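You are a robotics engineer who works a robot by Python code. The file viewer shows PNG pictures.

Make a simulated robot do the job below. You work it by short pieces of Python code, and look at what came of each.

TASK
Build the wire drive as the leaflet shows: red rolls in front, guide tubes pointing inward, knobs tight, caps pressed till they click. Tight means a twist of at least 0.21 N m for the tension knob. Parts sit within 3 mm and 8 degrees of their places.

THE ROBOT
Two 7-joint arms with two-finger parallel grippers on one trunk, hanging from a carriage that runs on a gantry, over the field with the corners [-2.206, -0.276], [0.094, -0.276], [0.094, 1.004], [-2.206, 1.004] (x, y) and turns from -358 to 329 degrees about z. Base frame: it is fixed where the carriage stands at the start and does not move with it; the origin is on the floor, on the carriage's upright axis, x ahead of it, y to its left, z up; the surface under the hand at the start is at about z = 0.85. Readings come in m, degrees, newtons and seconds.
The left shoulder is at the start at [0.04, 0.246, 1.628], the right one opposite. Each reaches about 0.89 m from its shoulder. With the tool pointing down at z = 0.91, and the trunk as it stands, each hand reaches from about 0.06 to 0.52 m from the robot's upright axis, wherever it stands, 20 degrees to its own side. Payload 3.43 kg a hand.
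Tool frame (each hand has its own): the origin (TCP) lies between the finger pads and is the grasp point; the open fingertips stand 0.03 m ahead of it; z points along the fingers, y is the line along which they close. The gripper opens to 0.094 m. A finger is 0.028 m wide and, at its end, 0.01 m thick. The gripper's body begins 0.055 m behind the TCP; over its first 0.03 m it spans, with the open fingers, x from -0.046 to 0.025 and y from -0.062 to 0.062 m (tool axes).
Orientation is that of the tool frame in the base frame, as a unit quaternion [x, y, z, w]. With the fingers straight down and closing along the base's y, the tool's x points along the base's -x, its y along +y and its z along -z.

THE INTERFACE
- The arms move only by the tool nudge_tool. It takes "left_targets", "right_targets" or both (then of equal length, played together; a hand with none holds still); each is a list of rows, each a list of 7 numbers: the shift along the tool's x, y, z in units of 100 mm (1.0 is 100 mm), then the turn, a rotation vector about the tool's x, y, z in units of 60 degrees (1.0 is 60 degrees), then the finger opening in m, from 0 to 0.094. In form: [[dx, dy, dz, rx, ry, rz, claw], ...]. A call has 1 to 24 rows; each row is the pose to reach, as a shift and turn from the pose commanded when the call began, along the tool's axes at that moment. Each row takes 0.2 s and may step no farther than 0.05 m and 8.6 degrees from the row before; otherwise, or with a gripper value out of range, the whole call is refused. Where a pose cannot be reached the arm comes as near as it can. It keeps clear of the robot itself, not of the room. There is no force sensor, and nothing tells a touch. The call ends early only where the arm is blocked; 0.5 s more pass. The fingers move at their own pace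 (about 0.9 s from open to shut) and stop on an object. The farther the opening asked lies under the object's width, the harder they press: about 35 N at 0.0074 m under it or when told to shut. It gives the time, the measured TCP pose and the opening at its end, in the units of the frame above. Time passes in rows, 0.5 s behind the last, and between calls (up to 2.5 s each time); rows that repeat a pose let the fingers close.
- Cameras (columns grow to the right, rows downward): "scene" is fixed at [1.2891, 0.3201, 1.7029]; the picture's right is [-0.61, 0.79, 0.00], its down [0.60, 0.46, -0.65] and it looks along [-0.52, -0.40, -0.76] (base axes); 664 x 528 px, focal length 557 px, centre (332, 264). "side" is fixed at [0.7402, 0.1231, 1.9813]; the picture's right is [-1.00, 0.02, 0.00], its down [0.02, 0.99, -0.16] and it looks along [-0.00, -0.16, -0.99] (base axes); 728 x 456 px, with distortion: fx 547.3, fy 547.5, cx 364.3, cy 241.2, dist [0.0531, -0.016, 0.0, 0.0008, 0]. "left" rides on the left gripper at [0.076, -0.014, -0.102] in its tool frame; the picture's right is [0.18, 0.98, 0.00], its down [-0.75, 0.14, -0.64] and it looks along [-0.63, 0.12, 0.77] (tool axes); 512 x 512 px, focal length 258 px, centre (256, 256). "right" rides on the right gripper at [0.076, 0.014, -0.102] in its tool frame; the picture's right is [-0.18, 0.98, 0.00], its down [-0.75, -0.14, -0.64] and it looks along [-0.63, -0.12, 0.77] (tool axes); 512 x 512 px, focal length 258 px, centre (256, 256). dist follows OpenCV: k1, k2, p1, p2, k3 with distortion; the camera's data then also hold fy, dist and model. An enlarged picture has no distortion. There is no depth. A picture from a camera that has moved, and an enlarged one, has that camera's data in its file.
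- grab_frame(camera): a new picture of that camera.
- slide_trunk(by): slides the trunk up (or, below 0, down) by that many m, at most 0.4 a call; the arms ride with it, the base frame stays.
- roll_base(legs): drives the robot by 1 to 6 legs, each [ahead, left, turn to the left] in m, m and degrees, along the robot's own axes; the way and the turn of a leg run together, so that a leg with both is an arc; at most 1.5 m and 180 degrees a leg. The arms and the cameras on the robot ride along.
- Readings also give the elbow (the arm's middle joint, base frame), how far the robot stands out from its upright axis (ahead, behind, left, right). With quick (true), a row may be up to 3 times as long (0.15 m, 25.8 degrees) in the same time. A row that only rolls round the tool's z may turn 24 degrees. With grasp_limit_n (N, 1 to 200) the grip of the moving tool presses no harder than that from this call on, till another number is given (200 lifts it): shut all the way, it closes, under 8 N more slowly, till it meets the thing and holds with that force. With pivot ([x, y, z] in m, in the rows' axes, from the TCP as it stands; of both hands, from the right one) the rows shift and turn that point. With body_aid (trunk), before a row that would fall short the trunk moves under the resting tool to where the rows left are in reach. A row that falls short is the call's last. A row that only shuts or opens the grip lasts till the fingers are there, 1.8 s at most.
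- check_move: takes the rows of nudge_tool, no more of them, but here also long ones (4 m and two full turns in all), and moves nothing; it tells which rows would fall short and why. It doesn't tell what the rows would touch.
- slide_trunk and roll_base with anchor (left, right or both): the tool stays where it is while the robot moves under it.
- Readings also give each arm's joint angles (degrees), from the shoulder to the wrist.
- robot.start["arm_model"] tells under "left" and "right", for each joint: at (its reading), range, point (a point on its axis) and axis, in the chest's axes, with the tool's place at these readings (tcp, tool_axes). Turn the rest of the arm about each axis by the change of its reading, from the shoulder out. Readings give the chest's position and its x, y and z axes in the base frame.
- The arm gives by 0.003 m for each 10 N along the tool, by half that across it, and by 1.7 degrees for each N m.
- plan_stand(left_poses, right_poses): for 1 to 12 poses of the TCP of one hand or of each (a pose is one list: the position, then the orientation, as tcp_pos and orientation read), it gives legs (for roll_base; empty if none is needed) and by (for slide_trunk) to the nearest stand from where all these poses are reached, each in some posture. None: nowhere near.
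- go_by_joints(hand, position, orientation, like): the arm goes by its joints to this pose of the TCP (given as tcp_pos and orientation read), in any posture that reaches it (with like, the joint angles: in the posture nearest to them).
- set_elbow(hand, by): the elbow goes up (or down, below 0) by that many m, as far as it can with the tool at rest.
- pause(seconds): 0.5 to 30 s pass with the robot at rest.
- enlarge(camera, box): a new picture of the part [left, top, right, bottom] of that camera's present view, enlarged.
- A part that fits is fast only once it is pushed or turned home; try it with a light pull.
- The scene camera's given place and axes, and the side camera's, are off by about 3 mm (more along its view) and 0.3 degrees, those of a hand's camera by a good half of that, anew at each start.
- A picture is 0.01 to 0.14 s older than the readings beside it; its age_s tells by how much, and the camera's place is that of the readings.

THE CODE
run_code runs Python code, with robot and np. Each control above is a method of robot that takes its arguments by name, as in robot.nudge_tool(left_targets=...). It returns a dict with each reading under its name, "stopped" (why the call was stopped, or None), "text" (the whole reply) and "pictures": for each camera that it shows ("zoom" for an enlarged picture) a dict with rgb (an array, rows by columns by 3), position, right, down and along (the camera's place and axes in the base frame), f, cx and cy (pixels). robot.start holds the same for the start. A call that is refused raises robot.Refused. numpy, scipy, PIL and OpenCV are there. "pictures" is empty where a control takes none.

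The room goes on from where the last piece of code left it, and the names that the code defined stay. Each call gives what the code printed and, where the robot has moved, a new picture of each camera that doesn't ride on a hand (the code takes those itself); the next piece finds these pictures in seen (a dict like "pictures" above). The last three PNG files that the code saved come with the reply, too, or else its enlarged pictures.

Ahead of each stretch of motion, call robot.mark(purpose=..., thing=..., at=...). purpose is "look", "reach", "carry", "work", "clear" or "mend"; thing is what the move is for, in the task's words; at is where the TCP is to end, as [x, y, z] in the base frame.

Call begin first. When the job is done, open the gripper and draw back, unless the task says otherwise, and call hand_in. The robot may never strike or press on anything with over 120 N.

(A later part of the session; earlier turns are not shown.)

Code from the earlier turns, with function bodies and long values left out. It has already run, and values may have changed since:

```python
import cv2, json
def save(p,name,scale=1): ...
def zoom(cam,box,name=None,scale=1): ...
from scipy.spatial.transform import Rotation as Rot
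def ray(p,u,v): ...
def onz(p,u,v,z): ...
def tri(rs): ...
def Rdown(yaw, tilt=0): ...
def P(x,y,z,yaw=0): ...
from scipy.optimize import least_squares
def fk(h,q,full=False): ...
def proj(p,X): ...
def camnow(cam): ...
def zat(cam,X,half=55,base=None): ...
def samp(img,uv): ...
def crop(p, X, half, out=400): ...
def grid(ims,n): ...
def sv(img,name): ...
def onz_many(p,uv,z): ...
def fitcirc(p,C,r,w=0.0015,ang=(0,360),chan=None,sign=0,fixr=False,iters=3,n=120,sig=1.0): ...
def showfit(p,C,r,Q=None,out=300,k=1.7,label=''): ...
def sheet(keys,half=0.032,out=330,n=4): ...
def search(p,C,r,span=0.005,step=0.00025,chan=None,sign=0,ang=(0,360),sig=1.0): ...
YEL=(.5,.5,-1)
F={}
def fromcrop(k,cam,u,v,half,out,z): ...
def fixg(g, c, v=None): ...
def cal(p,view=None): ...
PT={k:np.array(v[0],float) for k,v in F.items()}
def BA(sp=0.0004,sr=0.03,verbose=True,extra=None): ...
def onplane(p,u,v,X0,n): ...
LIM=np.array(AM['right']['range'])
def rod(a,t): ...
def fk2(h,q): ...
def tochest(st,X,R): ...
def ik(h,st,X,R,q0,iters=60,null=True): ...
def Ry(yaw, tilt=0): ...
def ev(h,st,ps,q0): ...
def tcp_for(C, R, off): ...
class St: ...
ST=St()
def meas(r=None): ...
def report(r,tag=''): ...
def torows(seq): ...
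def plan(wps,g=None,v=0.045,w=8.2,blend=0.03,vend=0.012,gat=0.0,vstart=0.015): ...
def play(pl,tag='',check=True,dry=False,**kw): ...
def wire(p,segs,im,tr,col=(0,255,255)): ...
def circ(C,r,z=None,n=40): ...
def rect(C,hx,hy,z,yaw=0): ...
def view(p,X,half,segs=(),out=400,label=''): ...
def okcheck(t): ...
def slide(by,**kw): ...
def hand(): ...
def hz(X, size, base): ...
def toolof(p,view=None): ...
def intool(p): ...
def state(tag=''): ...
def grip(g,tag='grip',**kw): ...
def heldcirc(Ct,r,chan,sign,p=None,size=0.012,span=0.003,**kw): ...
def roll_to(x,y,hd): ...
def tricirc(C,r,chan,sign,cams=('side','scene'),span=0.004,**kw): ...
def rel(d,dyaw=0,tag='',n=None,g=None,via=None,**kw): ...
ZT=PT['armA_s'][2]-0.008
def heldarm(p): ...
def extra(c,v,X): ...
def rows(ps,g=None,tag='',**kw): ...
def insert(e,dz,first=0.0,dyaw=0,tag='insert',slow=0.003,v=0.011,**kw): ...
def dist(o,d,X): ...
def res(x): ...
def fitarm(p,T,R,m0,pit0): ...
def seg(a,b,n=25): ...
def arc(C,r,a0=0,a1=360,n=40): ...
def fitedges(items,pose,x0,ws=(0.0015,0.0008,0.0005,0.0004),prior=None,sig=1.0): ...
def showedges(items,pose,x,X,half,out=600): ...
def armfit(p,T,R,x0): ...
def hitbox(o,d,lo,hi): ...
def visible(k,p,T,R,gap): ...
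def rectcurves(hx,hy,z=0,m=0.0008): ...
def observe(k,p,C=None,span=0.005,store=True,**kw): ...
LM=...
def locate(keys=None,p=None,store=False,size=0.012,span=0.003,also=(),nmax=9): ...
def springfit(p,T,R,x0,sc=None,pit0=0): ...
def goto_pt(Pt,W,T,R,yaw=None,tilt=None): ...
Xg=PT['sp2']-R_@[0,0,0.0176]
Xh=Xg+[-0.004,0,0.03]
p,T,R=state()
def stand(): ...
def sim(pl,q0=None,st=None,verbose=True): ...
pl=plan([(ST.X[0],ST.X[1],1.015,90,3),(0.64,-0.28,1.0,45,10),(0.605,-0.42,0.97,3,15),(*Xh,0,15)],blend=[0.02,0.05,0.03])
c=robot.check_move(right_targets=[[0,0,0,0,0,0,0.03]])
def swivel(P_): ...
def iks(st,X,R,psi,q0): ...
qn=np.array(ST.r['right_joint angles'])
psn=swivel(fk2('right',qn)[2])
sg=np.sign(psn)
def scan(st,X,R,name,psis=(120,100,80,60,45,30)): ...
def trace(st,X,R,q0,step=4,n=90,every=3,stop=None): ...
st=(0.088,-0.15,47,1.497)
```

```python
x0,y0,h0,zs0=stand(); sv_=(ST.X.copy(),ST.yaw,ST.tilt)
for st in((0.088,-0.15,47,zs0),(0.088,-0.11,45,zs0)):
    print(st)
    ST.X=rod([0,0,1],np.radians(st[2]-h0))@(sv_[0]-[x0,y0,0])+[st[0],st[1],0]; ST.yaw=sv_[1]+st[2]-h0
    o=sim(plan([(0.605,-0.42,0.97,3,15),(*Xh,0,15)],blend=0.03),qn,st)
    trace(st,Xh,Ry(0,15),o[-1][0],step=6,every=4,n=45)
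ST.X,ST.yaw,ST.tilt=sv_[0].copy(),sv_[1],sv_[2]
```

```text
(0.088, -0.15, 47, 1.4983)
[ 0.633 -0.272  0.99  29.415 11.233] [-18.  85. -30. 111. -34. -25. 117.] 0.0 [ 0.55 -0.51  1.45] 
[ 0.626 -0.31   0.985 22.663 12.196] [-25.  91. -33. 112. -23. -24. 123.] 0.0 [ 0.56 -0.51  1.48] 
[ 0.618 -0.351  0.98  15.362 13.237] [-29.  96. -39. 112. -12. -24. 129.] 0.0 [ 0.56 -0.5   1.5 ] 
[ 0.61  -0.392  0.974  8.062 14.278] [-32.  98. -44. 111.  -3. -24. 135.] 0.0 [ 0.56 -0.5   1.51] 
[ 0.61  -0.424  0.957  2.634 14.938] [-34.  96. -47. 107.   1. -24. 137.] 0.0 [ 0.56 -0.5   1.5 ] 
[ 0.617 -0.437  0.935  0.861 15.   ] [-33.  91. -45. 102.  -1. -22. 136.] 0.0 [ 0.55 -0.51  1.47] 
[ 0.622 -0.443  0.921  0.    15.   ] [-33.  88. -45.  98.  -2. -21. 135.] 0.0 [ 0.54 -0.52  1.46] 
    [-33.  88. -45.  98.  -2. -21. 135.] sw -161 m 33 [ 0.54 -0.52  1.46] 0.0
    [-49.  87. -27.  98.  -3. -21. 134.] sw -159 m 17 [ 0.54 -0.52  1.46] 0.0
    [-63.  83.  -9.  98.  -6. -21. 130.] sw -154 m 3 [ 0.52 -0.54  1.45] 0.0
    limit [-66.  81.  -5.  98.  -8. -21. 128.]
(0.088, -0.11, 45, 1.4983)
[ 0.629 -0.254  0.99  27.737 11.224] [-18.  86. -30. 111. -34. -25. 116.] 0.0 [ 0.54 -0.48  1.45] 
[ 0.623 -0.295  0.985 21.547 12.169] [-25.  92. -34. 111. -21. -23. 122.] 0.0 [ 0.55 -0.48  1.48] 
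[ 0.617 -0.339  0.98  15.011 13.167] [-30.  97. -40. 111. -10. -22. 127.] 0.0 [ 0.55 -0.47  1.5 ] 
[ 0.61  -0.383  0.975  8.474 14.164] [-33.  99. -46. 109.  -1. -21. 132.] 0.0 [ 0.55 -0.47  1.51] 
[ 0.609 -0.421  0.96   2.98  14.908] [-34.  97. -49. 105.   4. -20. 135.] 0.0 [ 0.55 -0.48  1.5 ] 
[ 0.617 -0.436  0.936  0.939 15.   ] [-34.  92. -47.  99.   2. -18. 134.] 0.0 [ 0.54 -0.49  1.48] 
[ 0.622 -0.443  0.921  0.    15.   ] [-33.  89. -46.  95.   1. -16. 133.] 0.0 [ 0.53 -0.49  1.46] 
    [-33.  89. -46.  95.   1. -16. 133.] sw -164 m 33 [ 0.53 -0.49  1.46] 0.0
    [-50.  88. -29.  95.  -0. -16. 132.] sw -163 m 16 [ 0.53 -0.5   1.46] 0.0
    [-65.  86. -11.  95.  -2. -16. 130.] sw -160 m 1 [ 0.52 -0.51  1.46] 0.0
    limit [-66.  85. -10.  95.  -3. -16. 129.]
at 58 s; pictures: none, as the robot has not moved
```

```python
def simseq(st,q,start,legs):
    sv_=(ST.X.copy(),ST.yaw,ST.tilt); ST.X=np.array(start[:3]);ST.yaw=start[3];ST.tilt=start[4]
    for nm,wps in legs:
        pl=plan(wps); o=sim(pl,q,st,verbose=False); q=o[-1][0]; Q=np.array([a[0] for a in o])
        print(nm.ljust(8),q.round(0),'sw',round(swivel(fk2('right',q)[2])),'min margin',round(min(a[2] for a in o)),'err',round(max(a[1] for a in o),4),'el',o[-1][3].round(2),'el ymin',round(min(a[3][1] for a in o),2),'step',abs(np.diff(Q,axis=0)).max().round(0) if len(Q)>1 else 0,'ZONE' if any(a[4] for a in o) else '')
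        ST.X=pl[-1][0][:3];ST.yaw=pl[-1][0][3];ST.tilt=pl[-1][0][4]
    ST.X,ST.yaw,ST.tilt=sv_; return q
legs=[('sp2',[(0.605,-0.42,0.97,3,15),(*Xg,0,15)]),('studL',[(0.61,-0.43,0.96,0,15),(0.64,-0.28,1.02,30,15),(.82,-.214,1.02,60,15),(.82,-.214,.96,60,15)]),
('knob1',[(.82,-.214,1.02,60,15),(.62,-.124,.97,200,0),(.62,-.124,.892,200,0)]),('stud',[(.62,-.124,1.0,200,0),(.825,-.214,1.02,290,0),(.825,-.214,.99,290,0)]),('turn',[(.825,-.214,.985,10,0)]),
('knob2',[(.82,-.214,1.02,10,0),(.555,-.093,.97,200,0),(.555,-.093,.892,200,0)]),('stud',[(.555,-.093,1.0,200,0),(.76,-.214,1.02,290,0),(.76,-.214,.99,290,0)]),('turn',[(.76,-.214,.985,10,0)]),
('gd1',[(.76,-.214,1.02,10,0),(.58,-.29,.98,180,0),(.58,-.29,.925,180,0)]),('slotC',[(.58,-.29,1.0,180,0),(.79,-.126,1.04,180,0),(.79,-.126,.97,180,0)]),
('gd2',[(.79,-.126,1.02,180,0),(.52,-.29,.98,0,0),(.52,-.29,.925,0,0)]),('slotL',[(.52,-.29,1.0,0,0),(.87,-.126,1.04,180,0),(.87,-.126,.97,180,0)]),
('gd3',[(.87,-.126,1.02,180,0),(.46,-.29,.98,180,0),(.46,-.29,.925,180,0)]),('slotR',[(.46,-.29,1.0,180,0),(.715,-.126,1.04,180,0),(.715,-.126,.97,180,0)]),('yg',[(.715,-.126,1.02,180,0),(.62,-.06,.96,120,0),(.62,-.06,.885,120,0)])]
for st in((0.088,-0.13,47,zs0),(0.088,-0.13,55,zs0)):
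    X=rod([0,0,1],np.radians(st[2]-h0))@(ST.X-[x0,y0,0])+[st[0],st[1],0]; print(st)
    simseq(st,qn,(*X,ST.yaw+st[2]-h0,ST.tilt),legs)
```

```text
(0.088, -0.13, 47, 1.4983)
sp2      [-31.  82. -45.  90.  -2. -17. 130.] sw -159 min margin 32 err 0.0 el [ 0.53 -0.51  1.43] el ymin -0.51 step 12.0 
studL    [ 16.  59. -26.  59. -55. -12.  50.] sw -93 min margin 25 err 0.0 el [ 0.56 -0.4   1.33] el ymin -0.5 step 19.0 
knob1    [ 24.  53. -57.  82. -57. -29. -55.] sw -96 min margin 12 err 0.0 el [ 0.55 -0.37  1.3 ] el ymin -0.43 step 8.0 
stud     [  46.   59.  -64.   51.  -67.   -8. -168.] sw -112 min margin 4 err 0.0 el [ 0.6  -0.35  1.37] el ymin -0.4 step 12.0 
turn     [ 27.  45.  -3.  44. -76. -48.  87.] sw -68 min margin 8 err 0.0 el [ 0.56 -0.33  1.3 ] el ymin -0.35 step 7.0 
knob2    [ 13.  46. -44.  88. -63. -42. -53.] sw -78 min margin 0 err 0.0062 el [ 0.52 -0.37  1.26] el ymin -0.4 step 10.0 
stud     [  25.   65.  -42.   72.  -69.  -17. -159.] sw -101 min margin 1 err 0.0 el [ 0.57 -0.4   1.36] el ymin -0.42 step 12.0 
turn     [ 11.  45.   4.  66. -84. -47. 103.] sw -63 min margin 0 err 0.0022 el [ 0.52 -0.38  1.27] el ymin -0.4 step 8.0 
gd1      [-26.  70. -19. 102. -47. -26. -43.] sw -116 min margin 0 err 0.0091 el [ 0.51 -0.5   1.37] el ymin -0.51 step 9.0 
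slotC    [ 36.  46. -35.  50. -73. -31. -62.] sw -85 min margin 0 err 0.0029 el [ 0.58 -0.3   1.31] el ymin -0.51 step 14.0 
gd2      [-40.  38.  13. 107. -63. -47. 118.] sw -81 min margin 1 err 0.0 el [ 0.36 -0.52  1.28] el ymin -0.53 step 12.0 
slotL    [  54.   33.   -8.    4.  -44.  -53. -119.] sw -153 min margin 0 err 0.0003 el [ 0.6  -0.21  1.36] el ymin -0.53 step 28.0 
gd3      [ -1.  79. -68. 117. -26. -36. -32.] sw -139 min margin 1 err 0.0 el [ 0.54 -0.48  1.4 ] el ymin -0.49 step 43.0 
slotR    [ 33.  57. -52.  75. -69. -23. -39.] sw -96 min margin 7 err 0.0 el [ 0.58 -0.36  1.34] el ymin -0.49 step 9.0 
yg       [ 25.  42. -50.  72. -62. -36.  21.] sw -82 min margin 8 err 0.0 el [ 0.54 -0.32  1.27] el ymin -0.37 step 11.0 
(0.088, -0.13, 55, 1.4983)
sp2      [-36.  83. -56.  90.  11. -17. 139.] sw -178 min margin 27 err 0.0 el [ 0.57 -0.45  1.44] el ymin -0.45 step 12.0 
studL    [-66. 112.  -1.  80.   2.  11. 107.] sw -155 min margin 0 err 0.1566 el [ 0.64 -0.31  1.52] el ymin -0.44 step 22.0 
knob1    [-66. 141.   0. 102.  -2. -10.  -4.] sw -162 min margin 0 err 0.2464 el [ 0.63 -0.15  1.58] el ymin -0.31 step 7.0 
stud     [ -66.  123.   -2.   74.   -9.   22. -115.] sw -163 min margin 0 err 0.2078 el [ 0.65 -0.25  1.54] el ymin -0.25 step 10.0 
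turn     [-66. 122.  -1.  74. -10.  22. 164.] sw -161 min margin 0 err 0.1333 el [ 0.65 -0.26  1.54] el ymin -0.26 step 8.0 
knob2    [-66. 147.   3. 109.  -4. -18.   5.] sw -162 min margin 0 err 0.2556 el [ 0.62 -0.12  1.59] el ymin -0.26 step 7.0 
stud     [ -66.  123.   -7.   88.   -9.   12. -113.] sw -167 min margin 0 err 0.2192 el [ 0.65 -0.25  1.54] el ymin -0.25 step 11.0 
turn     [-66. 118.   0.  87. -16.  11. 161.] sw -159 min margin 0 err 0.071 el [ 0.65 -0.28  1.53] el ymin -0.28 step 8.0 
gd1      [-50.  77.  -9. 105. -32. -21. -37.] sw -137 min margin 0 err 0.0026 el [ 0.56 -0.46  1.42] el ymin -0.46 step 31.0 
slotC    [-66. 133.   0.  79.  -7.  18.   6.] sw -163 min margin 0 err 0.1633 el [ 0.64 -0.2   1.56] el ymin -0.43 step 24.0 
gd2      [-42.  82. -28. 113. -22. -27. 148.] sw -149 min margin 0 err 0.1184 el [ 0.57 -0.45  1.43] el ymin -0.45 step 8.0 
slotL    [-66. 133.  -1.  63.  -2.  30.   7.] sw -164 min margin 0 err 0.2342 el [ 0.64 -0.2   1.56] el ymin -0.43 step 13.0 
gd3      [-57.  69. -12. 118. -23. -37. -42.] sw -142 min margin 0 err 0.1968 el [ 0.52 -0.49  1.4 ] el ymin -0.49 step 16.0 
slotR    [  5.  58. -17.  81. -74. -30. -42.] sw -87 min margin 0 err 0.0242 el [ 0.57 -0.36  1.31] el ymin -0.54 step 29.0 
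yg       [  4.  41. -19.  78. -65. -45.  13.] sw -69 min margin 2 err 0.0 el [ 0.51 -0.32  1.24] el ymin -0.37 step 11.0
at 58 s; pictures: none, as the robot has not moved
```

```python
legsL=[('studL',[(0.61,-0.43,0.96,0,15),(0.66,-0.27,0.985,-10,15),(.74,-.214,1.02,-15,15),(.82,-.214,1.02,-15,15),(.82,-.214,.96,-15,15)]),
('knob1',[(.82,-.214,1.01,-15,15),(.62,-.124,.96,100,0),(.62,-.124,.892,130,0)]),('stud',[(.62,-.124,1.0,130,0),(.825,-.214,1.02,150,0),(.825,-.214,.99,150,0)]),('turn',[(.825,-.214,.985,-120,0)]),
('knob2',[(.82,-.214,1.02,-120,0),(.555,-.093,.97,0,0),(.555,-.093,.892,100,0)]),('stud',[(.555,-.093,1.0,100,0),(.76,-.214,1.02,150,0),(.76,-.214,.99,150,0)]),('turn',[(.76,-.214,.985,-120,0)]),
('gd1',[(.76,-.214,1.02,-120,0),(.58,-.29,.98,-20,0),(.58,-.29,.925,0,0)]),('slotC',[(.58,-.29,0.99,0,0),(.79,-.126,1.03,0,0),(.79,-.126,.97,0,0)]),
('gd2',[(.79,-.126,1.01,0,0),(.52,-.29,.98,0,0),(.52,-.29,.925,0,0)]),('slotL',[(.52,-.29,0.99,0,0),(.87,-.126,1.03,180,0),(.87,-.126,.975,180,0)]),
('gd3',[(.87,-.126,1.01,180,0),(.46,-.29,.98,0,0),(.46,-.29,.925,0,0)]),('slotR',[(.46,-.29,0.99,0,0),(.715,-.126,1.01,0,0),(.715,-.126,.97,0,0)]),('yg',[(.715,-.126,1.01,0,0),(.62,-.06,.96,0,0),(.62,-.06,.885,0,0)])]
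for st in((0.088,-0.15,47,zs0),(0.088,-0.17,45,zs0)):
    X=rod([0,0,1],np.radians(st[2]-h0))@(ST.X-[x0,y0,0])+[st[0],st[1],0]; print(st)
    q=simseq(st,[-25,40,20,105,-74,-47,87],(*X,ST.yaw+st[2]-h0,ST.tilt),[('sp2',[(0.605,-0.42,0.97,3,15),(*Xh,0,15)])])
    trace(st,Xh,Ry(0,15),q,step=6,every=4,n=30)
    simseq(st,[-19,-1,67,95,-50,-62,33],(*Xh,0,15),legsL)
```

```text
(0.088, -0.15, 47, 1.4983)
sp2      [-45.  27.  36.  95. -45. -40.  75.] sw -77 min margin 13 err 0.0 el [ 0.29 -0.54  1.27] el ymin -0.55 step 7.0 
    [-45.  27.  36.  95. -45. -40.  75.] sw -77 m 21 [ 0.29 -0.54  1.27] 0.0
    [-36.  15.  47.  94. -50. -47.  62.] sw -59 m 30 [ 0.26 -0.49  1.23] 0.0
    [-27.   6.  57.  94. -52. -55.  47.] sw -41 m 29 [ 0.25 -0.43  1.19] 0.0
    [-18.  -1.  68.  94. -49. -62.  31.] sw -25 m 22 [ 0.25 -0.37  1.17] 0.0
    [ -9.  -7.  76.  96. -42. -68.  13.] sw -11 m 16 [ 0.26 -0.32  1.16] 0.0
    [ -2. -10.  82.  97. -30. -71.  -5.] sw 0 m 13 [ 0.27 -0.27  1.16] 0.0
    [  4. -13.  86.  98. -17. -73. -23.] sw 8 m 10 [ 0.28 -0.24  1.16] 0.0
    [  9. -13.  89.  98.  -2. -74. -41.] sw 15 m 10 [ 0.3  -0.22  1.17] 0.0
studL    [  8.  20.  26.  71. -23. -74.  57.] sw -21 min margin 17 err 0.0 el [ 0.44 -0.33  1.19] el ymin -0.36 step 9.0 
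knob1    [  1.  21.   7.  78. -67. -68. -26.] sw -34 min margin 0 err 0.0 el [ 0.41 -0.35  1.18] el ymin -0.35 step 11.0 ZONE
stud     [ 24.  29.  31.  50. -67. -79. -77.] sw -27 min margin 0 err 0.0 el [ 0.52 -0.31  1.25] el ymin -0.34 step 26.0 ZONE
turn     [ 30.  15.  32.  54.  55. -84.  77.] sw 16 min margin 19 err 0.0 el [ 0.49 -0.22  1.23] el ymin -0.31 step 5.0 
knob2    [-10.   0.  11.  92. -17. -82. -47.] sw -3 min margin 14 err 0.0 el [ 0.28 -0.31  1.16] el ymin -0.32 step 7.0 ZONE
stud     [  13.    9.   46.   79.  -40.  -96. -110.] sw 1 min margin 12 err 0.0 el [ 0.42 -0.27  1.18] el ymin -0.31 step 12.0 
turn     [ 22.  12.  25.  65.  83. -91.  56.] sw 10 min margin 1 err 0.0 el [ 0.46 -0.24  1.2 ] el ymin -0.27 step 5.0 ZONE
gd1      [ -9. -10.  37. 101.  53. -86. -44.] sw 2 min margin 0 err 0.0 el [ 0.25 -0.28  1.16] el ymin -0.36 step 10.0 ZONE
slotC    [ 26.   9.  23.  59.  46. -86. -23.] sw 12 min margin 10 err 0.0 el [ 0.46 -0.2   1.21] el ymin -0.36 step 10.0 ZONE
gd2      [-13. -19.  38. 108.  61. -83. -55.] sw 6 min margin 4 err 0.0 el [ 0.2  -0.26  1.17] el ymin -0.37 step 11.0 ZONE
slotL    [  37.   21.   24.   37.   -6.  -79. -159.] sw -4 min margin 12 err 0.0 el [ 0.54 -0.23  1.27] el ymin -0.39 step 12.0 ZONE
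gd3      [-16. -23.  41. 115.  58. -77. -59.] sw 3 min margin 0 err 0.0733 el [ 0.17 -0.26  1.18] el ymin -0.39 step 17.0 ZONE
slotR    [ 15.   6.  14.  76.  62. -93. -30.] sw 3 min margin 0 err 0.0108 el [ 0.41 -0.24  1.18] el ymin -0.42 step 20.0 ZONE
yg       [ 12. -11.  20.  72.  55. -72. -25.] sw 25 min margin 12 err 0.0 el [ 0.32 -0.18  1.18] el ymin -0.27 step 11.0 ZONE
(0.088, -0.17, 45, 1.4983)
sp2      [-42.  28.  32.  96. -45. -43.  77.] sw -74 min margin 13 err 0.0 el [ 0.29 -0.56  1.26] el ymin -0.57 step 7.0 
    [-42.  28.  32.  96. -45. -43.  77.] sw -74 m 24 [ 0.29 -0.56  1.26] 0.0
    [-34.  16.  42.  96. -49. -50.  63.] sw -55 m 32 [ 0.26 -0.51  1.22] 0.0
    [-26.   6.  53.  96. -49. -58.  47.] sw -38 m 29 [ 0.24 -0.45  1.19] 0.0
    [-17.  -2.  62.  96. -45. -64.  30.] sw -22 m 21 [ 0.24 -0.39  1.17] 0.0
    [-10.  -8.  69.  97. -36. -69.  12.] sw -9 m 15 [ 0.24 -0.34  1.16] 0.0
    [ -3. -12.  75.  98. -24. -71.  -6.] sw 1 m 11 [ 0.25 -0.3   1.16] 0.0
    [  2. -15.  78.  99. -10. -73. -24.] sw 9 m 8 [ 0.27 -0.26  1.16] 0.0
    [  8. -16.  81.  99.   4. -73. -42.] sw 17 m 7 [ 0.28 -0.24  1.17] 0.0
studL    [ 12.  20.  20.  69. -19. -74.  56.] sw -20 min margin 17 err 0.0 el [ 0.44 -0.34  1.2 ] el ymin -0.38 step 9.0 
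knob1    [  6.  21.  -0.  74. -66. -67. -23.] sw -36 min margin 0 err 0.0 el [ 0.42 -0.36  1.19] el ymin -0.36 step 11.0 ZONE
stud     [ 28.  29.  24.  47. -65. -77. -76.] sw -30 min margin 0 err 0.0005 el [ 0.53 -0.32  1.25] el ymin -0.35 step 25.0 ZONE
turn     [ 33.  13.  30.  50.  55. -82.  79.] sw 20 min margin 21 err 0.0 el [ 0.5  -0.23  1.24] el ymin -0.32 step 5.0 
knob2    [ -6.   1.   6.  89. -15. -83. -47.] sw -3 min margin 15 err 0.0 el [ 0.29 -0.33  1.16] el ymin -0.33 step 7.0 ZONE
stud     [  15.    9.   40.   77.  -39.  -95. -107.] sw 0 min margin 13 err 0.0 el [ 0.42 -0.29  1.18] el ymin -0.33 step 11.0 
turn     [ 27.   9.  25.  62.  83. -86.  56.] sw 17 min margin 1 err 0.0 el [ 0.46 -0.24  1.21] el ymin -0.29 step 5.0 
gd1      [ -9.  -9.  30. 100.  54. -87. -40.] sw 2 min margin 0 err 0.0 el [ 0.25 -0.31  1.16] el ymin -0.39 step 10.0 ZONE
slotC    [ 30.   7.  21.  55.  45. -83. -21.] sw 14 min margin 10 err 0.0 el [ 0.46 -0.22  1.22] el ymin -0.39 step 11.0 ZONE
gd2      [-14. -16.  29. 107.  64. -83. -50.] sw 6 min margin 7 err 0.0 el [ 0.2  -0.3   1.17] el ymin -0.41 step 11.0 ZONE
slotL    [  44.   20.   18.   27.   -5.  -74. -157.] sw -5 min margin 9 err 0.0 el [ 0.55 -0.24  1.29] el ymin -0.43 step 13.0 ZONE
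gd3      [-19. -23.  31. 114.  60. -77. -53.] sw 8 min margin 0 err 0.0356 el [ 0.15 -0.29  1.19] el ymin -0.43 step 17.0 ZONE
slotR    [ 19.   4.  11.  71.  63. -91. -30.] sw 6 min margin 1 err 0.0 el [ 0.41 -0.24  1.19] el ymin -0.46 step 23.0 ZONE
yg       [ 16. -12.  18.  67.  55. -70. -23.] sw 28 min margin 11 err 0.0 el [ 0.33 -0.19  1.19] el ymin -0.27 step 12.0 ZONE
at 58 s; pictures: none, as the robot has not moved
```

```python
robot.mark(purpose='mend',thing='elbow away from the wall, on the way to the second spring',at=[0.63,-0.24,0.993])
r=roll_to(0.088,-0.12,45)
r=robot.set_elbow(hand='right',by=-0.17); report(r,'elbow'); print(r['text'][-300:])
p,T,R=state()
pl=plan([(0.605,-0.42,0.97,3,15),(*Xh,0,15)]); o=sim(pl)
```

```text
roll t 60.0 tcp [ 0.6314 -0.2405  0.9919] dev mm [-3.6  1.2 -1.6] deg [0.3  0.13 0.08] gap 0.03 q [-13.3, 81.2, -29.3, 109.9, -40.6, -25.8, 112.7] el [ 0.53 -0.49  1.43] 
[0.09, -0.1226, 45.0] [0.0881, -0.1204, 1.4981] [[0.7075, 0.7067, 0.0002], [-0.7067, 0.7075, 0.0001], [0.0, -0.0002, 1.0]] [0.3573, 0.463, 1.068] [0.0928, 0.2152, 1.2246]
elbow t 62.0 tcp [ 0.6318 -0.2408  0.9922] dev mm [-3.2  0.9 -1.3] deg [0.3  0.13 0.08] gap 0.03 q [-25.2, 40.0, 19.6, 105.8, -73.7, -46.6, 87.4] el [ 0.39 -0.48  1.26] 
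]
right_elbow: [0.3929, -0.484, 1.2581]
trunk travel left (down, up): [-0.651, 0.13]
robot x, y, heading: [0.0901, -0.1222, 45.0]
stands out: [0.648, 0.098, 0.305, 0.578]
chest position: [0.0883, -0.1202, 1.4981]
chest axes: [[0.7077, 0.7065, 0.0], [-0.7065, 0.7077, -0.0003], [-0.0002, 0.0002, 1.0]]
 cam-tool [ 0.6319 -0.2403  0.9943] dev [-3.1  1.3  0.9] [0.27 0.06 0.15]
[ 0.631 -0.265  0.99  27.704 11.229] [-30.  39.  23. 107. -71. -46.  87.] 0.0 [ 0.38 -0.5   1.26] 
[ 0.624 -0.304  0.985 21.448 12.184] [-36.  36.  29. 107. -66. -45.  85.] 0.0 [ 0.35 -0.51  1.27] 
[ 0.617 -0.346  0.98  14.745 13.207] [-42.  33.  34. 107. -61. -44.  83.] 0.0 [ 0.32 -0.53  1.28] 
[ 0.61  -0.388  0.974  8.042 14.23 ] [-47.  30.  38. 106. -57. -42.  82.] 0.0 [ 0.29 -0.53  1.28] 
[ 0.61  -0.423  0.958  2.754 14.926] [-48.  27.  40. 102. -52. -40.  79.] 0.0 [ 0.27 -0.53  1.29] 
[ 0.617 -0.436  0.935  0.892 15.   ] [-46.  28.  38.  97. -48. -39.  76.] 0.0 [ 0.28 -0.53  1.28] 
[ 0.622 -0.443  0.921  0.    15.   ] [-45.  28.  37.  93. -46. -38.  74.] 0.0 [ 0.29 -0.52  1.27]
at 62 s; pictures: scene, side
```

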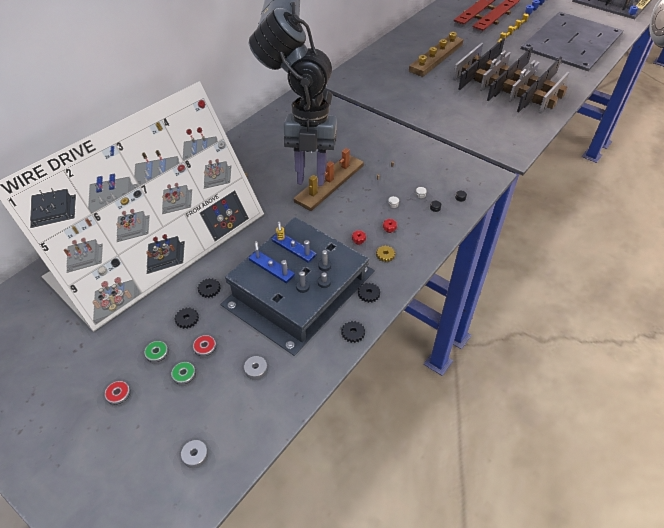

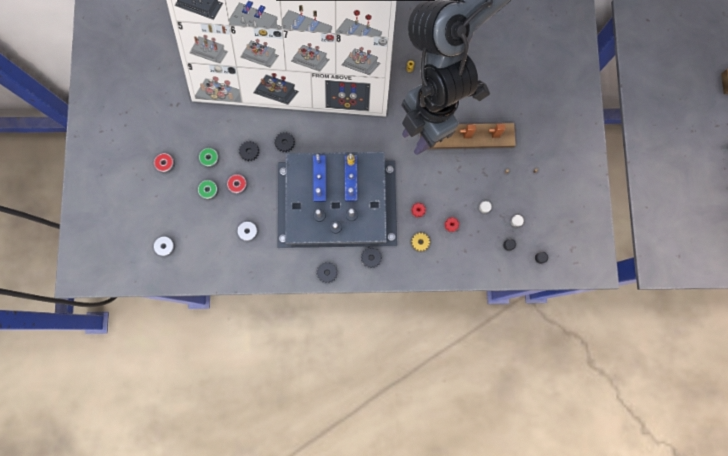

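```python
ST.R=rod([0,0,1],np.radians(-5.35))@np.array([[-0.7876,-0.5988,0.1451],[-0.5877,0.8009,0.115],[-0.185,0.0053,-0.9827]]); U,_,Vt=np.linalg.svd(ST.R); ST.R=U@Vt
ST.X=np.array([0.6317,-0.2405,0.993])
robot.mark(purpose='reach',thing='second spring',at=list(Xg))
play(plan([(0.605,-0.42,0.97,3,15),(*Xh,0,15)]),'over sp2')
dz=1.175-ST.r['right_elbow'][2]
r=robot.set_elbow(hand='right',by=float(dz)); report(r,'elbow')
p=hand(); save(p,'a.png',1.3); T,R=toolof(p); print(T,np.degrees(Rot.from_matrix(R@ST.R.T).as_rotvec()))
F['sp2']=[PT['sp2'],0.0041,None,0]
z=hz(PT['sp2'],0.02,p); sv(view(cal(z),PT['sp2'],0.02,[circ(PT['sp2'],0.0041),circ(PT['sp2'],0.0073),circ(PT['sp2'],0.0073,ZT+0.0008)],600),'b.png')
```

```text
over sp2 t 63.8 tcp [ 0.6244 -0.443   0.921 ] dev mm [2.1 0.2 0.2] deg [ 0.2  -0.06  0.26] gap 0.03 q [-44.8, 29.0, 36.6, 92.4, -45.7, -36.5, 74.0] el [ 0.29 -0.53  1.28] 
elbow t 65.3 tcp [ 0.623  -0.4432  0.9208] dev mm [ 0.7 -0.   0. ] deg [ 0.13  0.05 -0.1 ] gap 0.03 q [-19.8, 3.1, 66.1, 91.5, -52.7, -59.6, 34.7] el [ 0.25 -0.37  1.18] 
[ 0.6232 -0.4421  0.9219] [ 0.1737 -0.036  -0.0137]
at 65 s; pictures: scene, side, a.png, b.png
```

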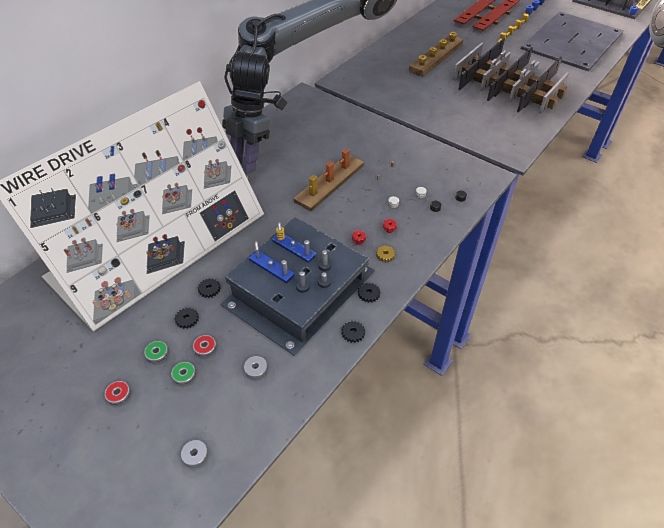

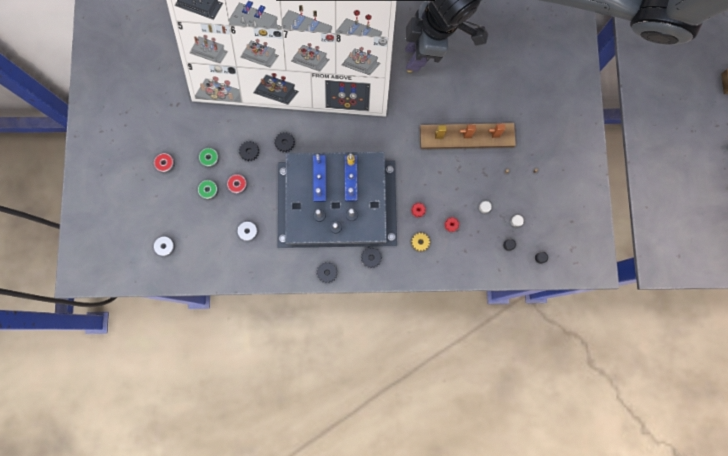

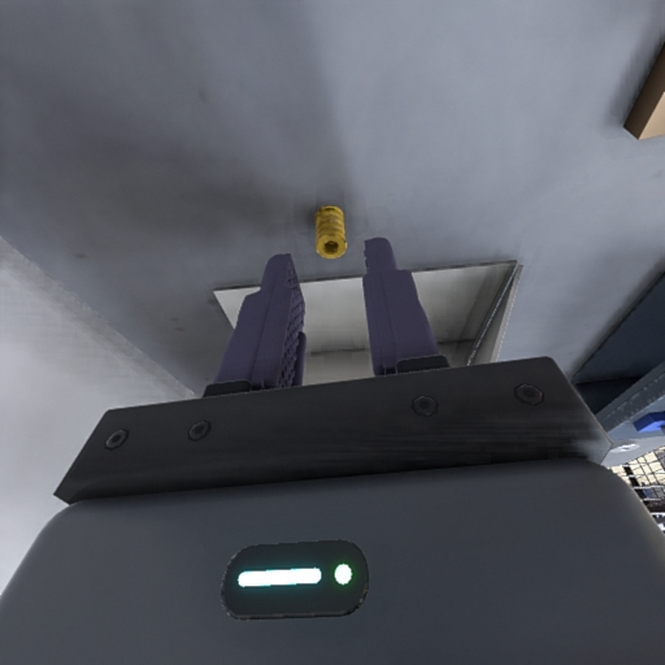

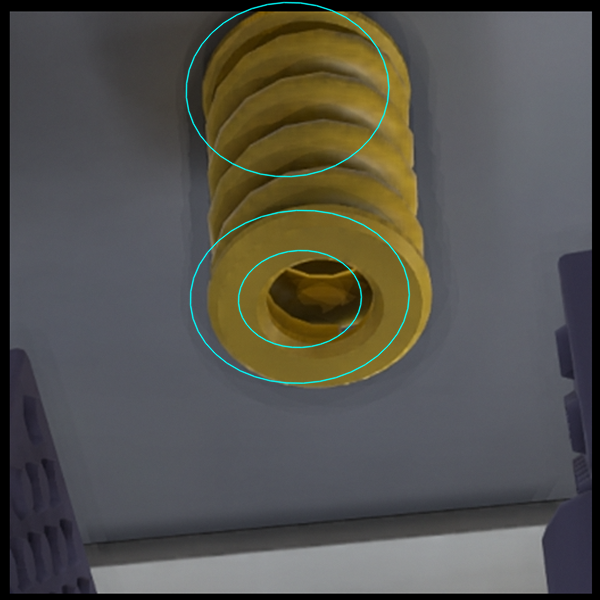

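```python
play(plan([(Xg[0],Xg[1]+0.0003,Xg[2],0,15)],vend=0.006),'at sp2')
p=hand(); T,R=toolof(p); p['view']=None
def springfit(p,T,R,x0,sc=None,sz=0.00003,ws=(0.001,0.0006,0.0004)):
    t0=T+R@x0[:3]
    zh=cal(hz(t0+[0,0,-0.01],0.022,p),p['view'])
    pose=lambda x:(T+R@x[:3],R@rod([0,1,0],x[3]))
    items=[(zh,[(arc([0,0,0.0004],0.0073,170,215,12),YEL),(arc([0,0,0.0222],0.0073,-45,30,20),YEL),arc([0,0,0],0.0041,150,290,30)])]
    if sc is not None:
        zs=cal(zat('scene',t0-[0,0,0.02],half=28)); t,Rr=pose(x0); d=Rr.T@(zs['position']-t); a=np.degrees(np.arctan2(d[1],d[0]))
        items.append((zs,[(arc([0,0,0.0228],0.0073,a+sc[0],a+sc[1],25),YEL)]))
    x,e=fitedges(items,pose,x0,prior=[0.003,0.001,sz,0.1],ws=ws); t,Rr=pose(x); B=t+Rr@[0,0,0.023]
    print(' spring in tool',x[:3]*1000,np.degrees(x[3]),'res',e,'top',t,'bottom',B)
    sv(showedges(items,pose,x,t-[0,0,0.012],0.025,600),'a.png'); return x,B
x0=np.r_[R.T@(PT['sp2']-T),np.radians(15)]; print(x0[:3]*1000)
x0[1]=0.0
xs,B=springfit(p,T,R,x0,ws=(0.002,0.001,0.0006,0.0004))
```

```text
at sp2 t 66.2 tcp [ 0.6267 -0.4434  0.8901] dev mm [ 0.4 -0.5 -0.7] deg [ 0.13 -0.06 -0.1 ] gap 0.03 q [-20.8, 4.6, 61.6, 85.9, -44.4, -55.3, 30.3] el [ 0.25 -0.38  1.18] 
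[ 0.1257  0.8442 16.977 ]
 spring in tool [-0.6383  0.2148 16.9725] 21.083570323118604 res 0.054427666430480935 top [ 0.6316 -0.4438  0.874 ] bottom [ 0.6292 -0.4438  0.8511]
at 66 s; pictures: scene, side, a.png
```

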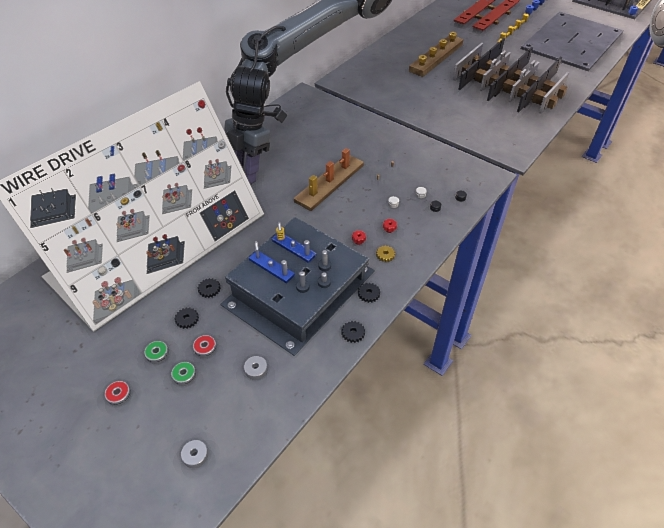

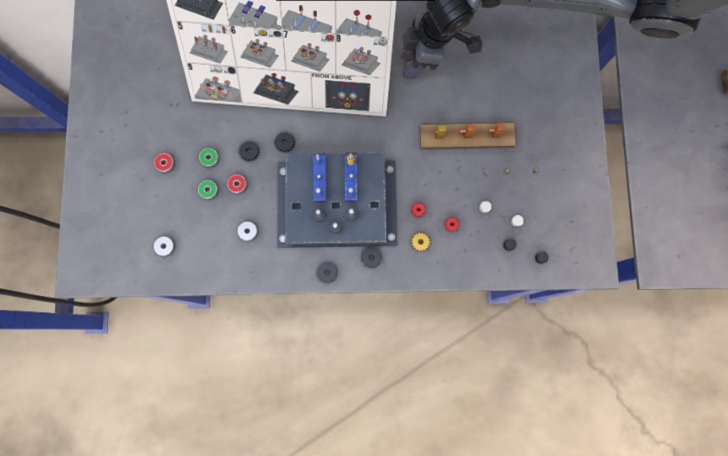

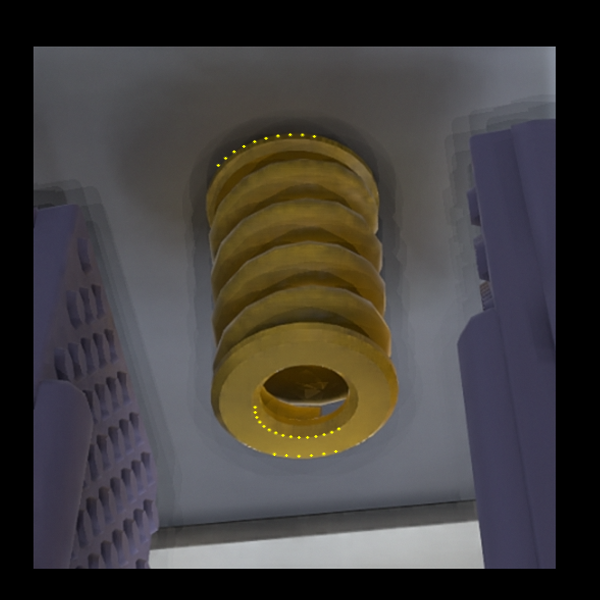

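```python
zh=cal(hz(PT['sp2']-[0,0,0.01],0.02,p))
c1,r1,e1,_=fitcirc(zh,np.r_[0.6313,-0.4438,0.8745],0.0042,w=0.0006,chan=None,ang=[(-100,100),(150,210)]); print(c1,r1,e1)
c2,r2,e2,_=fitcirc(zh,np.r_[0.6313,-0.4438,0.8741],0.0075,w=0.0008,chan=YEL,sign=-1,ang=(-85,85)); print(c2,r2,e2)
for zb in(0.8506,0.851,0.852):
    c3,r3,e3,_=fitcirc(zh,np.r_[c2[:2],zb],0.0075,w=0.0015,chan=YEL,sign=-1,ang=(100,260),fixr=True); print(c3,r3,e3)
sv(view(zh,PT['sp2']-[0,0,0.01],0.02,[circ(c1,r1),circ(c2,r2),circ(c2,r2,0.851)],700),'a.png')
```

```text
[ 0.6304 -0.4437  0.8745] 0.004195916272454044 0.011901354760951444
[ 0.6303 -0.4437  0.8741] 0.007277737893278543 0.03792509534984983
[ 0.6311 -0.4438  0.8506] 0.0075 0.028847066571544098
[ 0.6308 -0.4438  0.851 ] 0.0075 0.031240115422017517
[ 0.63   -0.4437  0.852 ] 0.0075 0.04738946866499104
at 66 s; pictures: a.png
```

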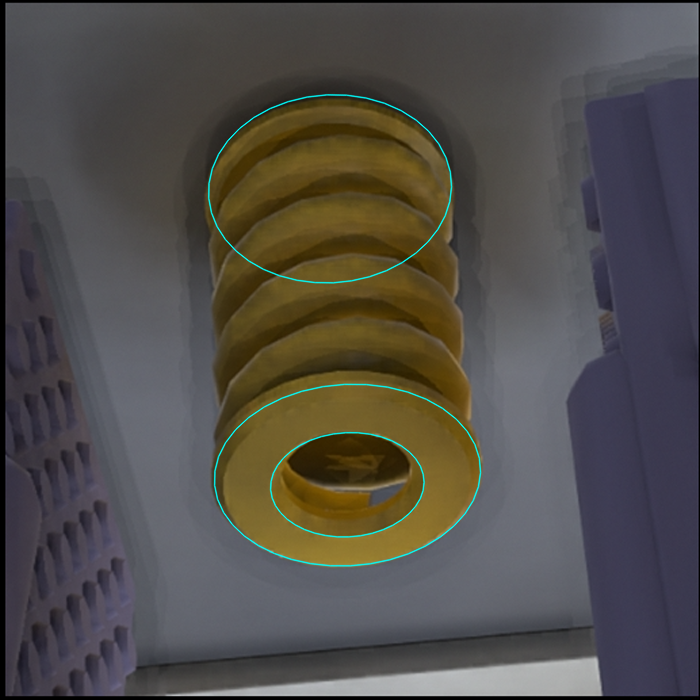

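```python
def springfit(p,T,R,x0,sc=None,sz=0.00003,ws=(0.001,0.0006,0.0004)):
    t0=T+R@x0[:3]
    zh=cal(hz(t0+[0,0,-0.01],0.022,p),p['view'])
    pose=lambda x:(T+R@x[:3],R@rod([0,1,0],x[3]))
    items=[(zh,[(arc([0,0,0.0004],0.00728,165,215,16),YEL),(arc([0,0,0.0229],0.0075,-50,30,24),YEL),arc([0,0,0],0.0042,150,280,24)])]
    if sc is not None:
        zs=cal(zat('scene',t0-[0,0,0.02],half=28)); t,Rr=pose(x0); d=Rr.T@(zs['position']-t); a=np.degrees(np.arctan2(d[1],d[0]))
        items.append((zs,[(arc([0,0,0.0229],0.0075,a+sc[0],a+sc[1],25),YEL)]))
    x,e=fitedges(items,pose,x0,prior=[0.003,0.001,sz,0.1],ws=ws); t,Rr=pose(x); B=t+Rr@[0,0,0.0236]
    print(' spring in tool',x[:3]*1000,np.degrees(x[3]),'res',e,'top',t,'bottom',B)
    sv(showedges(items,pose,x,t-[0,0,0.012],0.025,600),'a.png'); return x,B
xs,B=springfit(p,T,R,np.r_[R.T@(c1-T),np.radians(15)],ws=(0.0005,0.0004))
grip(0.009); LM.discard('sp2')
p=hand(); T,R=toolof(p); p['view']=None
xs,B=springfit(p,T,R,xs,ws=(0.001,0.0005,0.0004))
Bt=xs[:3]+rod([0,1,0],xs[3])@[0,0,0.0236]
Xp=PT['studL']+[0,0,0.008]-Ry(0,15)@Bt
pl=plan([(0.618,-0.443,0.93,0,15),(0.635,-0.30,0.98,0,15),(.72,-.225,1.022,0,15),(Xp[0]-0.008,Xp[1],1.025,0,15),(*Xp,0,15)],blend=[0.03,0.05,0.04,0.012],vend=0.005); o=sim(pl)
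```

```text
spring in tool [ 0.3711  0.2939 16.18  ] 15.348507079589554 res 0.0197809840762021 top [ 0.6304 -0.4437  0.8745] bottom [ 0.6303 -0.4437  0.8509]
grip t 67.1 tcp [ 0.6266 -0.4434  0.89  ] dev mm [ 0.3 -0.5 -0.8] deg [ 0.13 -0.06 -0.1 ] gap 0.0142 q [-20.8, 4.6, 61.6, 85.9, -44.4, -55.2, 30.3] el [ 0.25 -0.38  1.18] 
 spring in tool [ 0.2429  0.0877 16.1819] 15.364377231420432 res 0.028281259559269138 top [ 0.6305 -0.4439  0.8744] bottom [ 0.6304 -0.4439  0.8508]
[ 0.622 -0.442  0.913  0.    15.   ] [-21.   3.  64.  91. -50. -59.  34.] 0.0 [ 0.25 -0.37  1.18] 
[ 0.621 -0.417  0.939  0.    15.   ] [-18.   0.  66.  97. -56. -64.  38.] 0.0 [ 0.25 -0.36  1.17] 
[ 0.626 -0.378  0.953  0.    15.   ] [-16.  -2.  63. 102. -56. -68.  41.] 0.0 [ 0.25 -0.34  1.17] 
[ 0.631 -0.339  0.966  0.    15.   ] [-15.  -4.  59. 106. -54. -73.  43.] 0.0 [ 0.25 -0.32  1.17] 
[ 0.643 -0.303  0.981  0.    15.   ] [-12.  -4.  55. 107. -53. -77.  45.] 0.0 [ 0.26 -0.31  1.16] 
[ 0.667 -0.272  0.996  0.    15.   ] [ -8.  -2.  52. 107. -52. -82.  46.] 0.0 [ 0.28 -0.3   1.16] 
[ 0.696 -0.247  1.01   0.    15.   ] [ -3.   0.  49. 104. -50. -85.  47.] 0.0 [ 0.31 -0.29  1.16] 
[ 0.731 -0.227  1.02   0.    15.   ] [  1.   4.  46.  99. -48. -87.  48.] 0.0 [ 0.35 -0.28  1.16] 
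[ 0.769 -0.219  1.024  0.    15.   ] [  5.  10.  43.  92. -46. -86.  48.] 0.0 [ 0.38 -0.29  1.17] 
[ 0.799 -0.215  1.025  0.    15.   ] [  8.  14.  40.  85. -44. -84.  48.] 0.0 [ 0.41 -0.29  1.18] 
[ 0.816 -0.214  1.018  0.    15.   ] [ 10.  17.  38.  80. -42. -81.  48.] 0.0 [ 0.43 -0.3   1.19] 
[ 0.821 -0.214  1.01   0.    15.   ] [ 10.  18.  36.  78. -41. -79.  48.] 0.0 [ 0.44 -0.3   1.19]
at 67 s; pictures: scene, side, a.png
```

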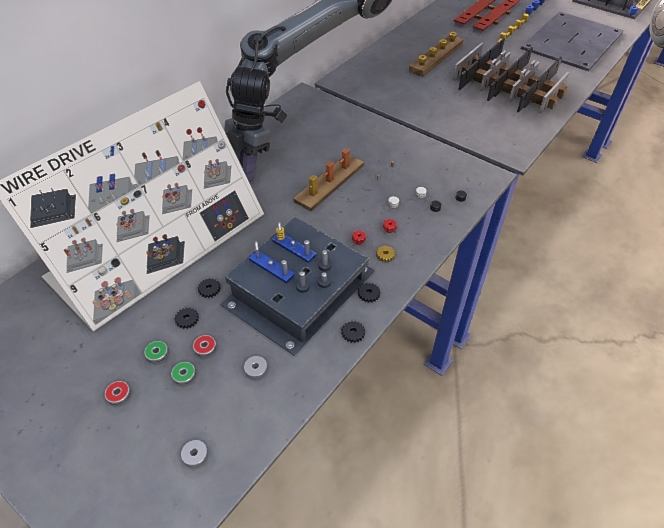

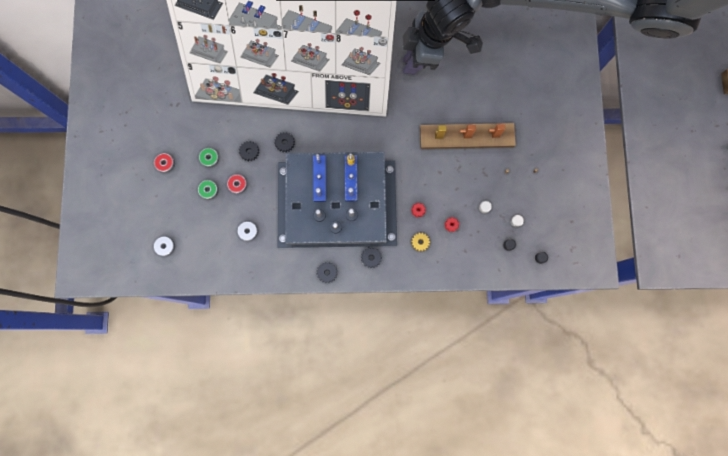

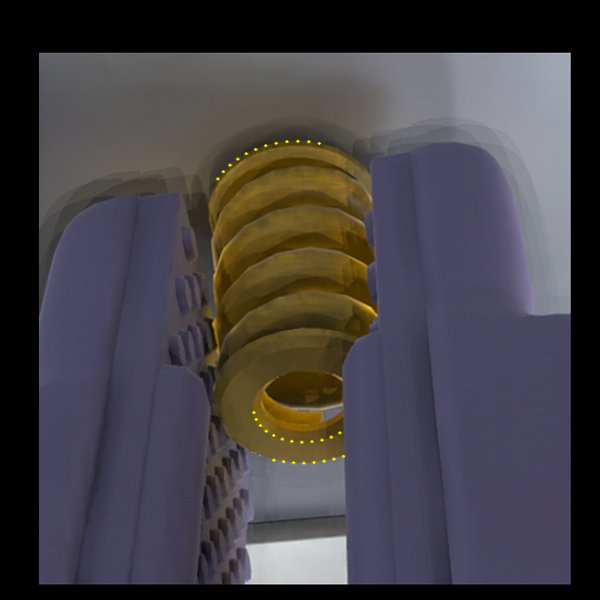

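```python
robot.mark(purpose='carry',thing='second spring',at=[Xp[0],Xp[1],0.961])
play(pl,'over studL')
p,T,R=locate(); sv(grid(list(ST.ims),5),'b.png')
xs,B=springfit(p,T,R,xs,sc=(-20,60),sz=0.001); print((PT['studL']-B)*1000)
```

```text
over studL t 70.0 tcp [ 0.8218 -0.2125  1.0121] dev mm [0.6 1.2 2.5] deg [ 0.13 -0.06 -0.1 ] gap 0.0142 q [10.0, 18.0, 36.5, 78.2, -39.0, -79.7, 46.1] el [ 0.43 -0.3   1.19] 
 locate [ 0.8215 -0.213   1.0122] dev [0.36 0.67 2.63] [ 0.   -0.11 -0.13] noise [-0.6 -0.3 -0.6] [-0.12 -0.02 -0.05] ['studR', 'pinL', 'shL', 'slotC', 'shC', 'g2', 'grey2'] max res 0.18 dropped [('slotL', np.float64(0.24))]
 spring in tool [-0.6899 -0.0218 17.3604] 16.955548364372987 res 0.029328478731602423 top [ 0.8267 -0.213   0.9956] bottom [ 0.826  -0.213   0.9721]
[-0.9827 -0.5518 -9.7528]
at 70 s; pictures: scene, side, b.png, a.png
```

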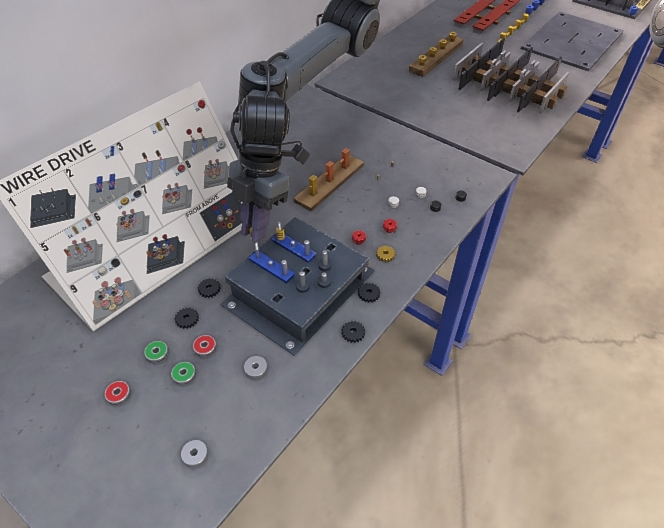

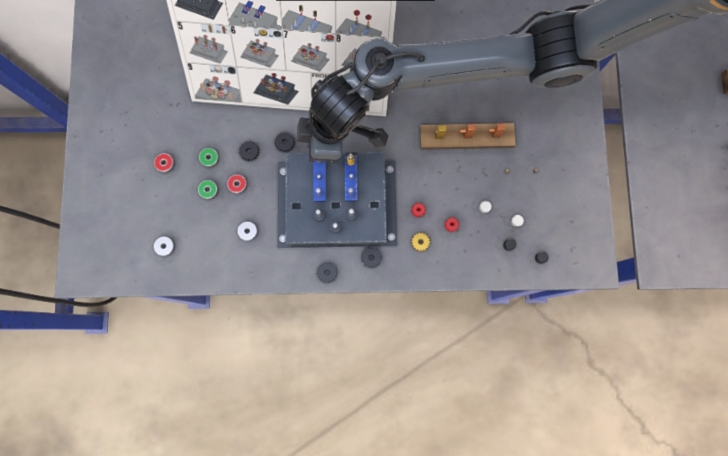

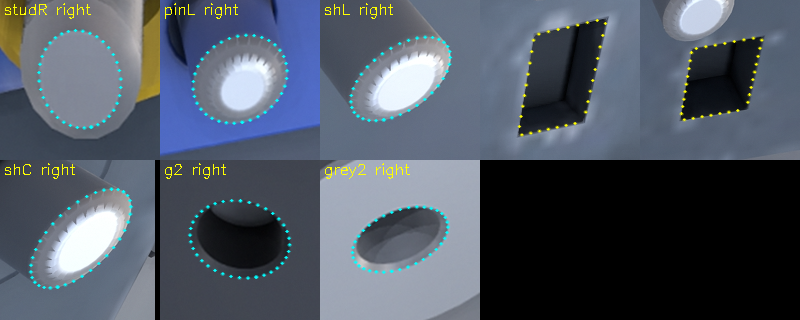

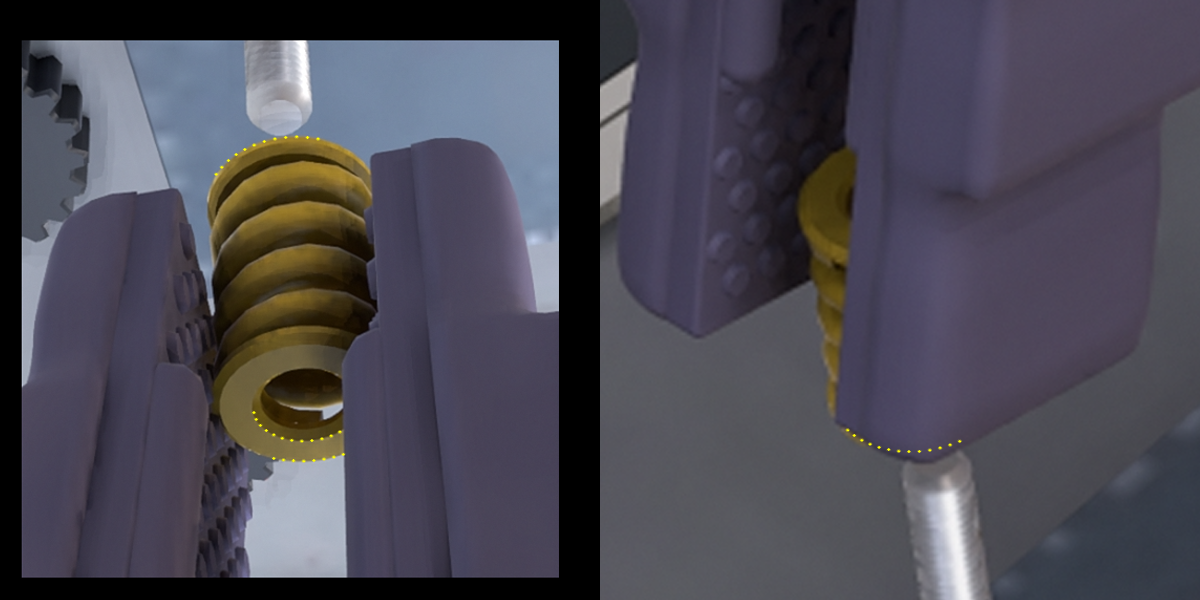

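```python
def springfit2(p,T,R,x0,sc=(60,150),ws=(0.001,0.0006,0.0004)):
    t0=T+R@x0[:3]
    zh=cal(hz(t0+[0,0,-0.01],0.022,p),p['view']); pose=lambda x:(T+R@x[:3],R@rod([0,1,0],x[3]))
    items=[(zh,[(arc([0,0,0.0004],0.00728,165,215,16),YEL),(arc([0,0,0.0229],0.0075,-50,30,24),YEL),arc([0,0,0],0.0042,150,280,24)])]
    zs=cal(zat('scene',t0-[0,0,0.02],half=28)); t,Rr=pose(x0); d=Rr.T@(zs['position']-t); a=np.degrees(np.arctan2(d[1],d[0]))
    items.append((zs,[(arc([0,0,0.0004],0.00735,a+sc[0],a+sc[1],25),YEL)]))
    x,e=fitedges(items,pose,x0,prior=[0.003,0.001,0.001,0.1],ws=ws); t,Rr=pose(x); B=t+Rr@[0,0,0.0236]
    print(' spring in tool',x[:3]*1000,np.degrees(x[3]),'res',e,'top',t,'bottom',B)
    sv(showedges(items,pose,x,t-[0,0,0.012],0.025,600),'a.png'); return x,B
xs,B=springfit2(p,T,R,np.r_[0.00024,0.0001,0.01618,np.radians(15.36)],sc=(90,170)); print((PT['studL']-B)*1000)
```

```text
spring in tool [-0.5991  0.0348 17.2509] 16.791011082306756 res 0.02526631895828904 top [ 0.8266 -0.213   0.9957] bottom [ 0.8259 -0.213   0.9721]
[-0.9343 -0.6085 -9.8327]
at 70 s; pictures: a.png
```

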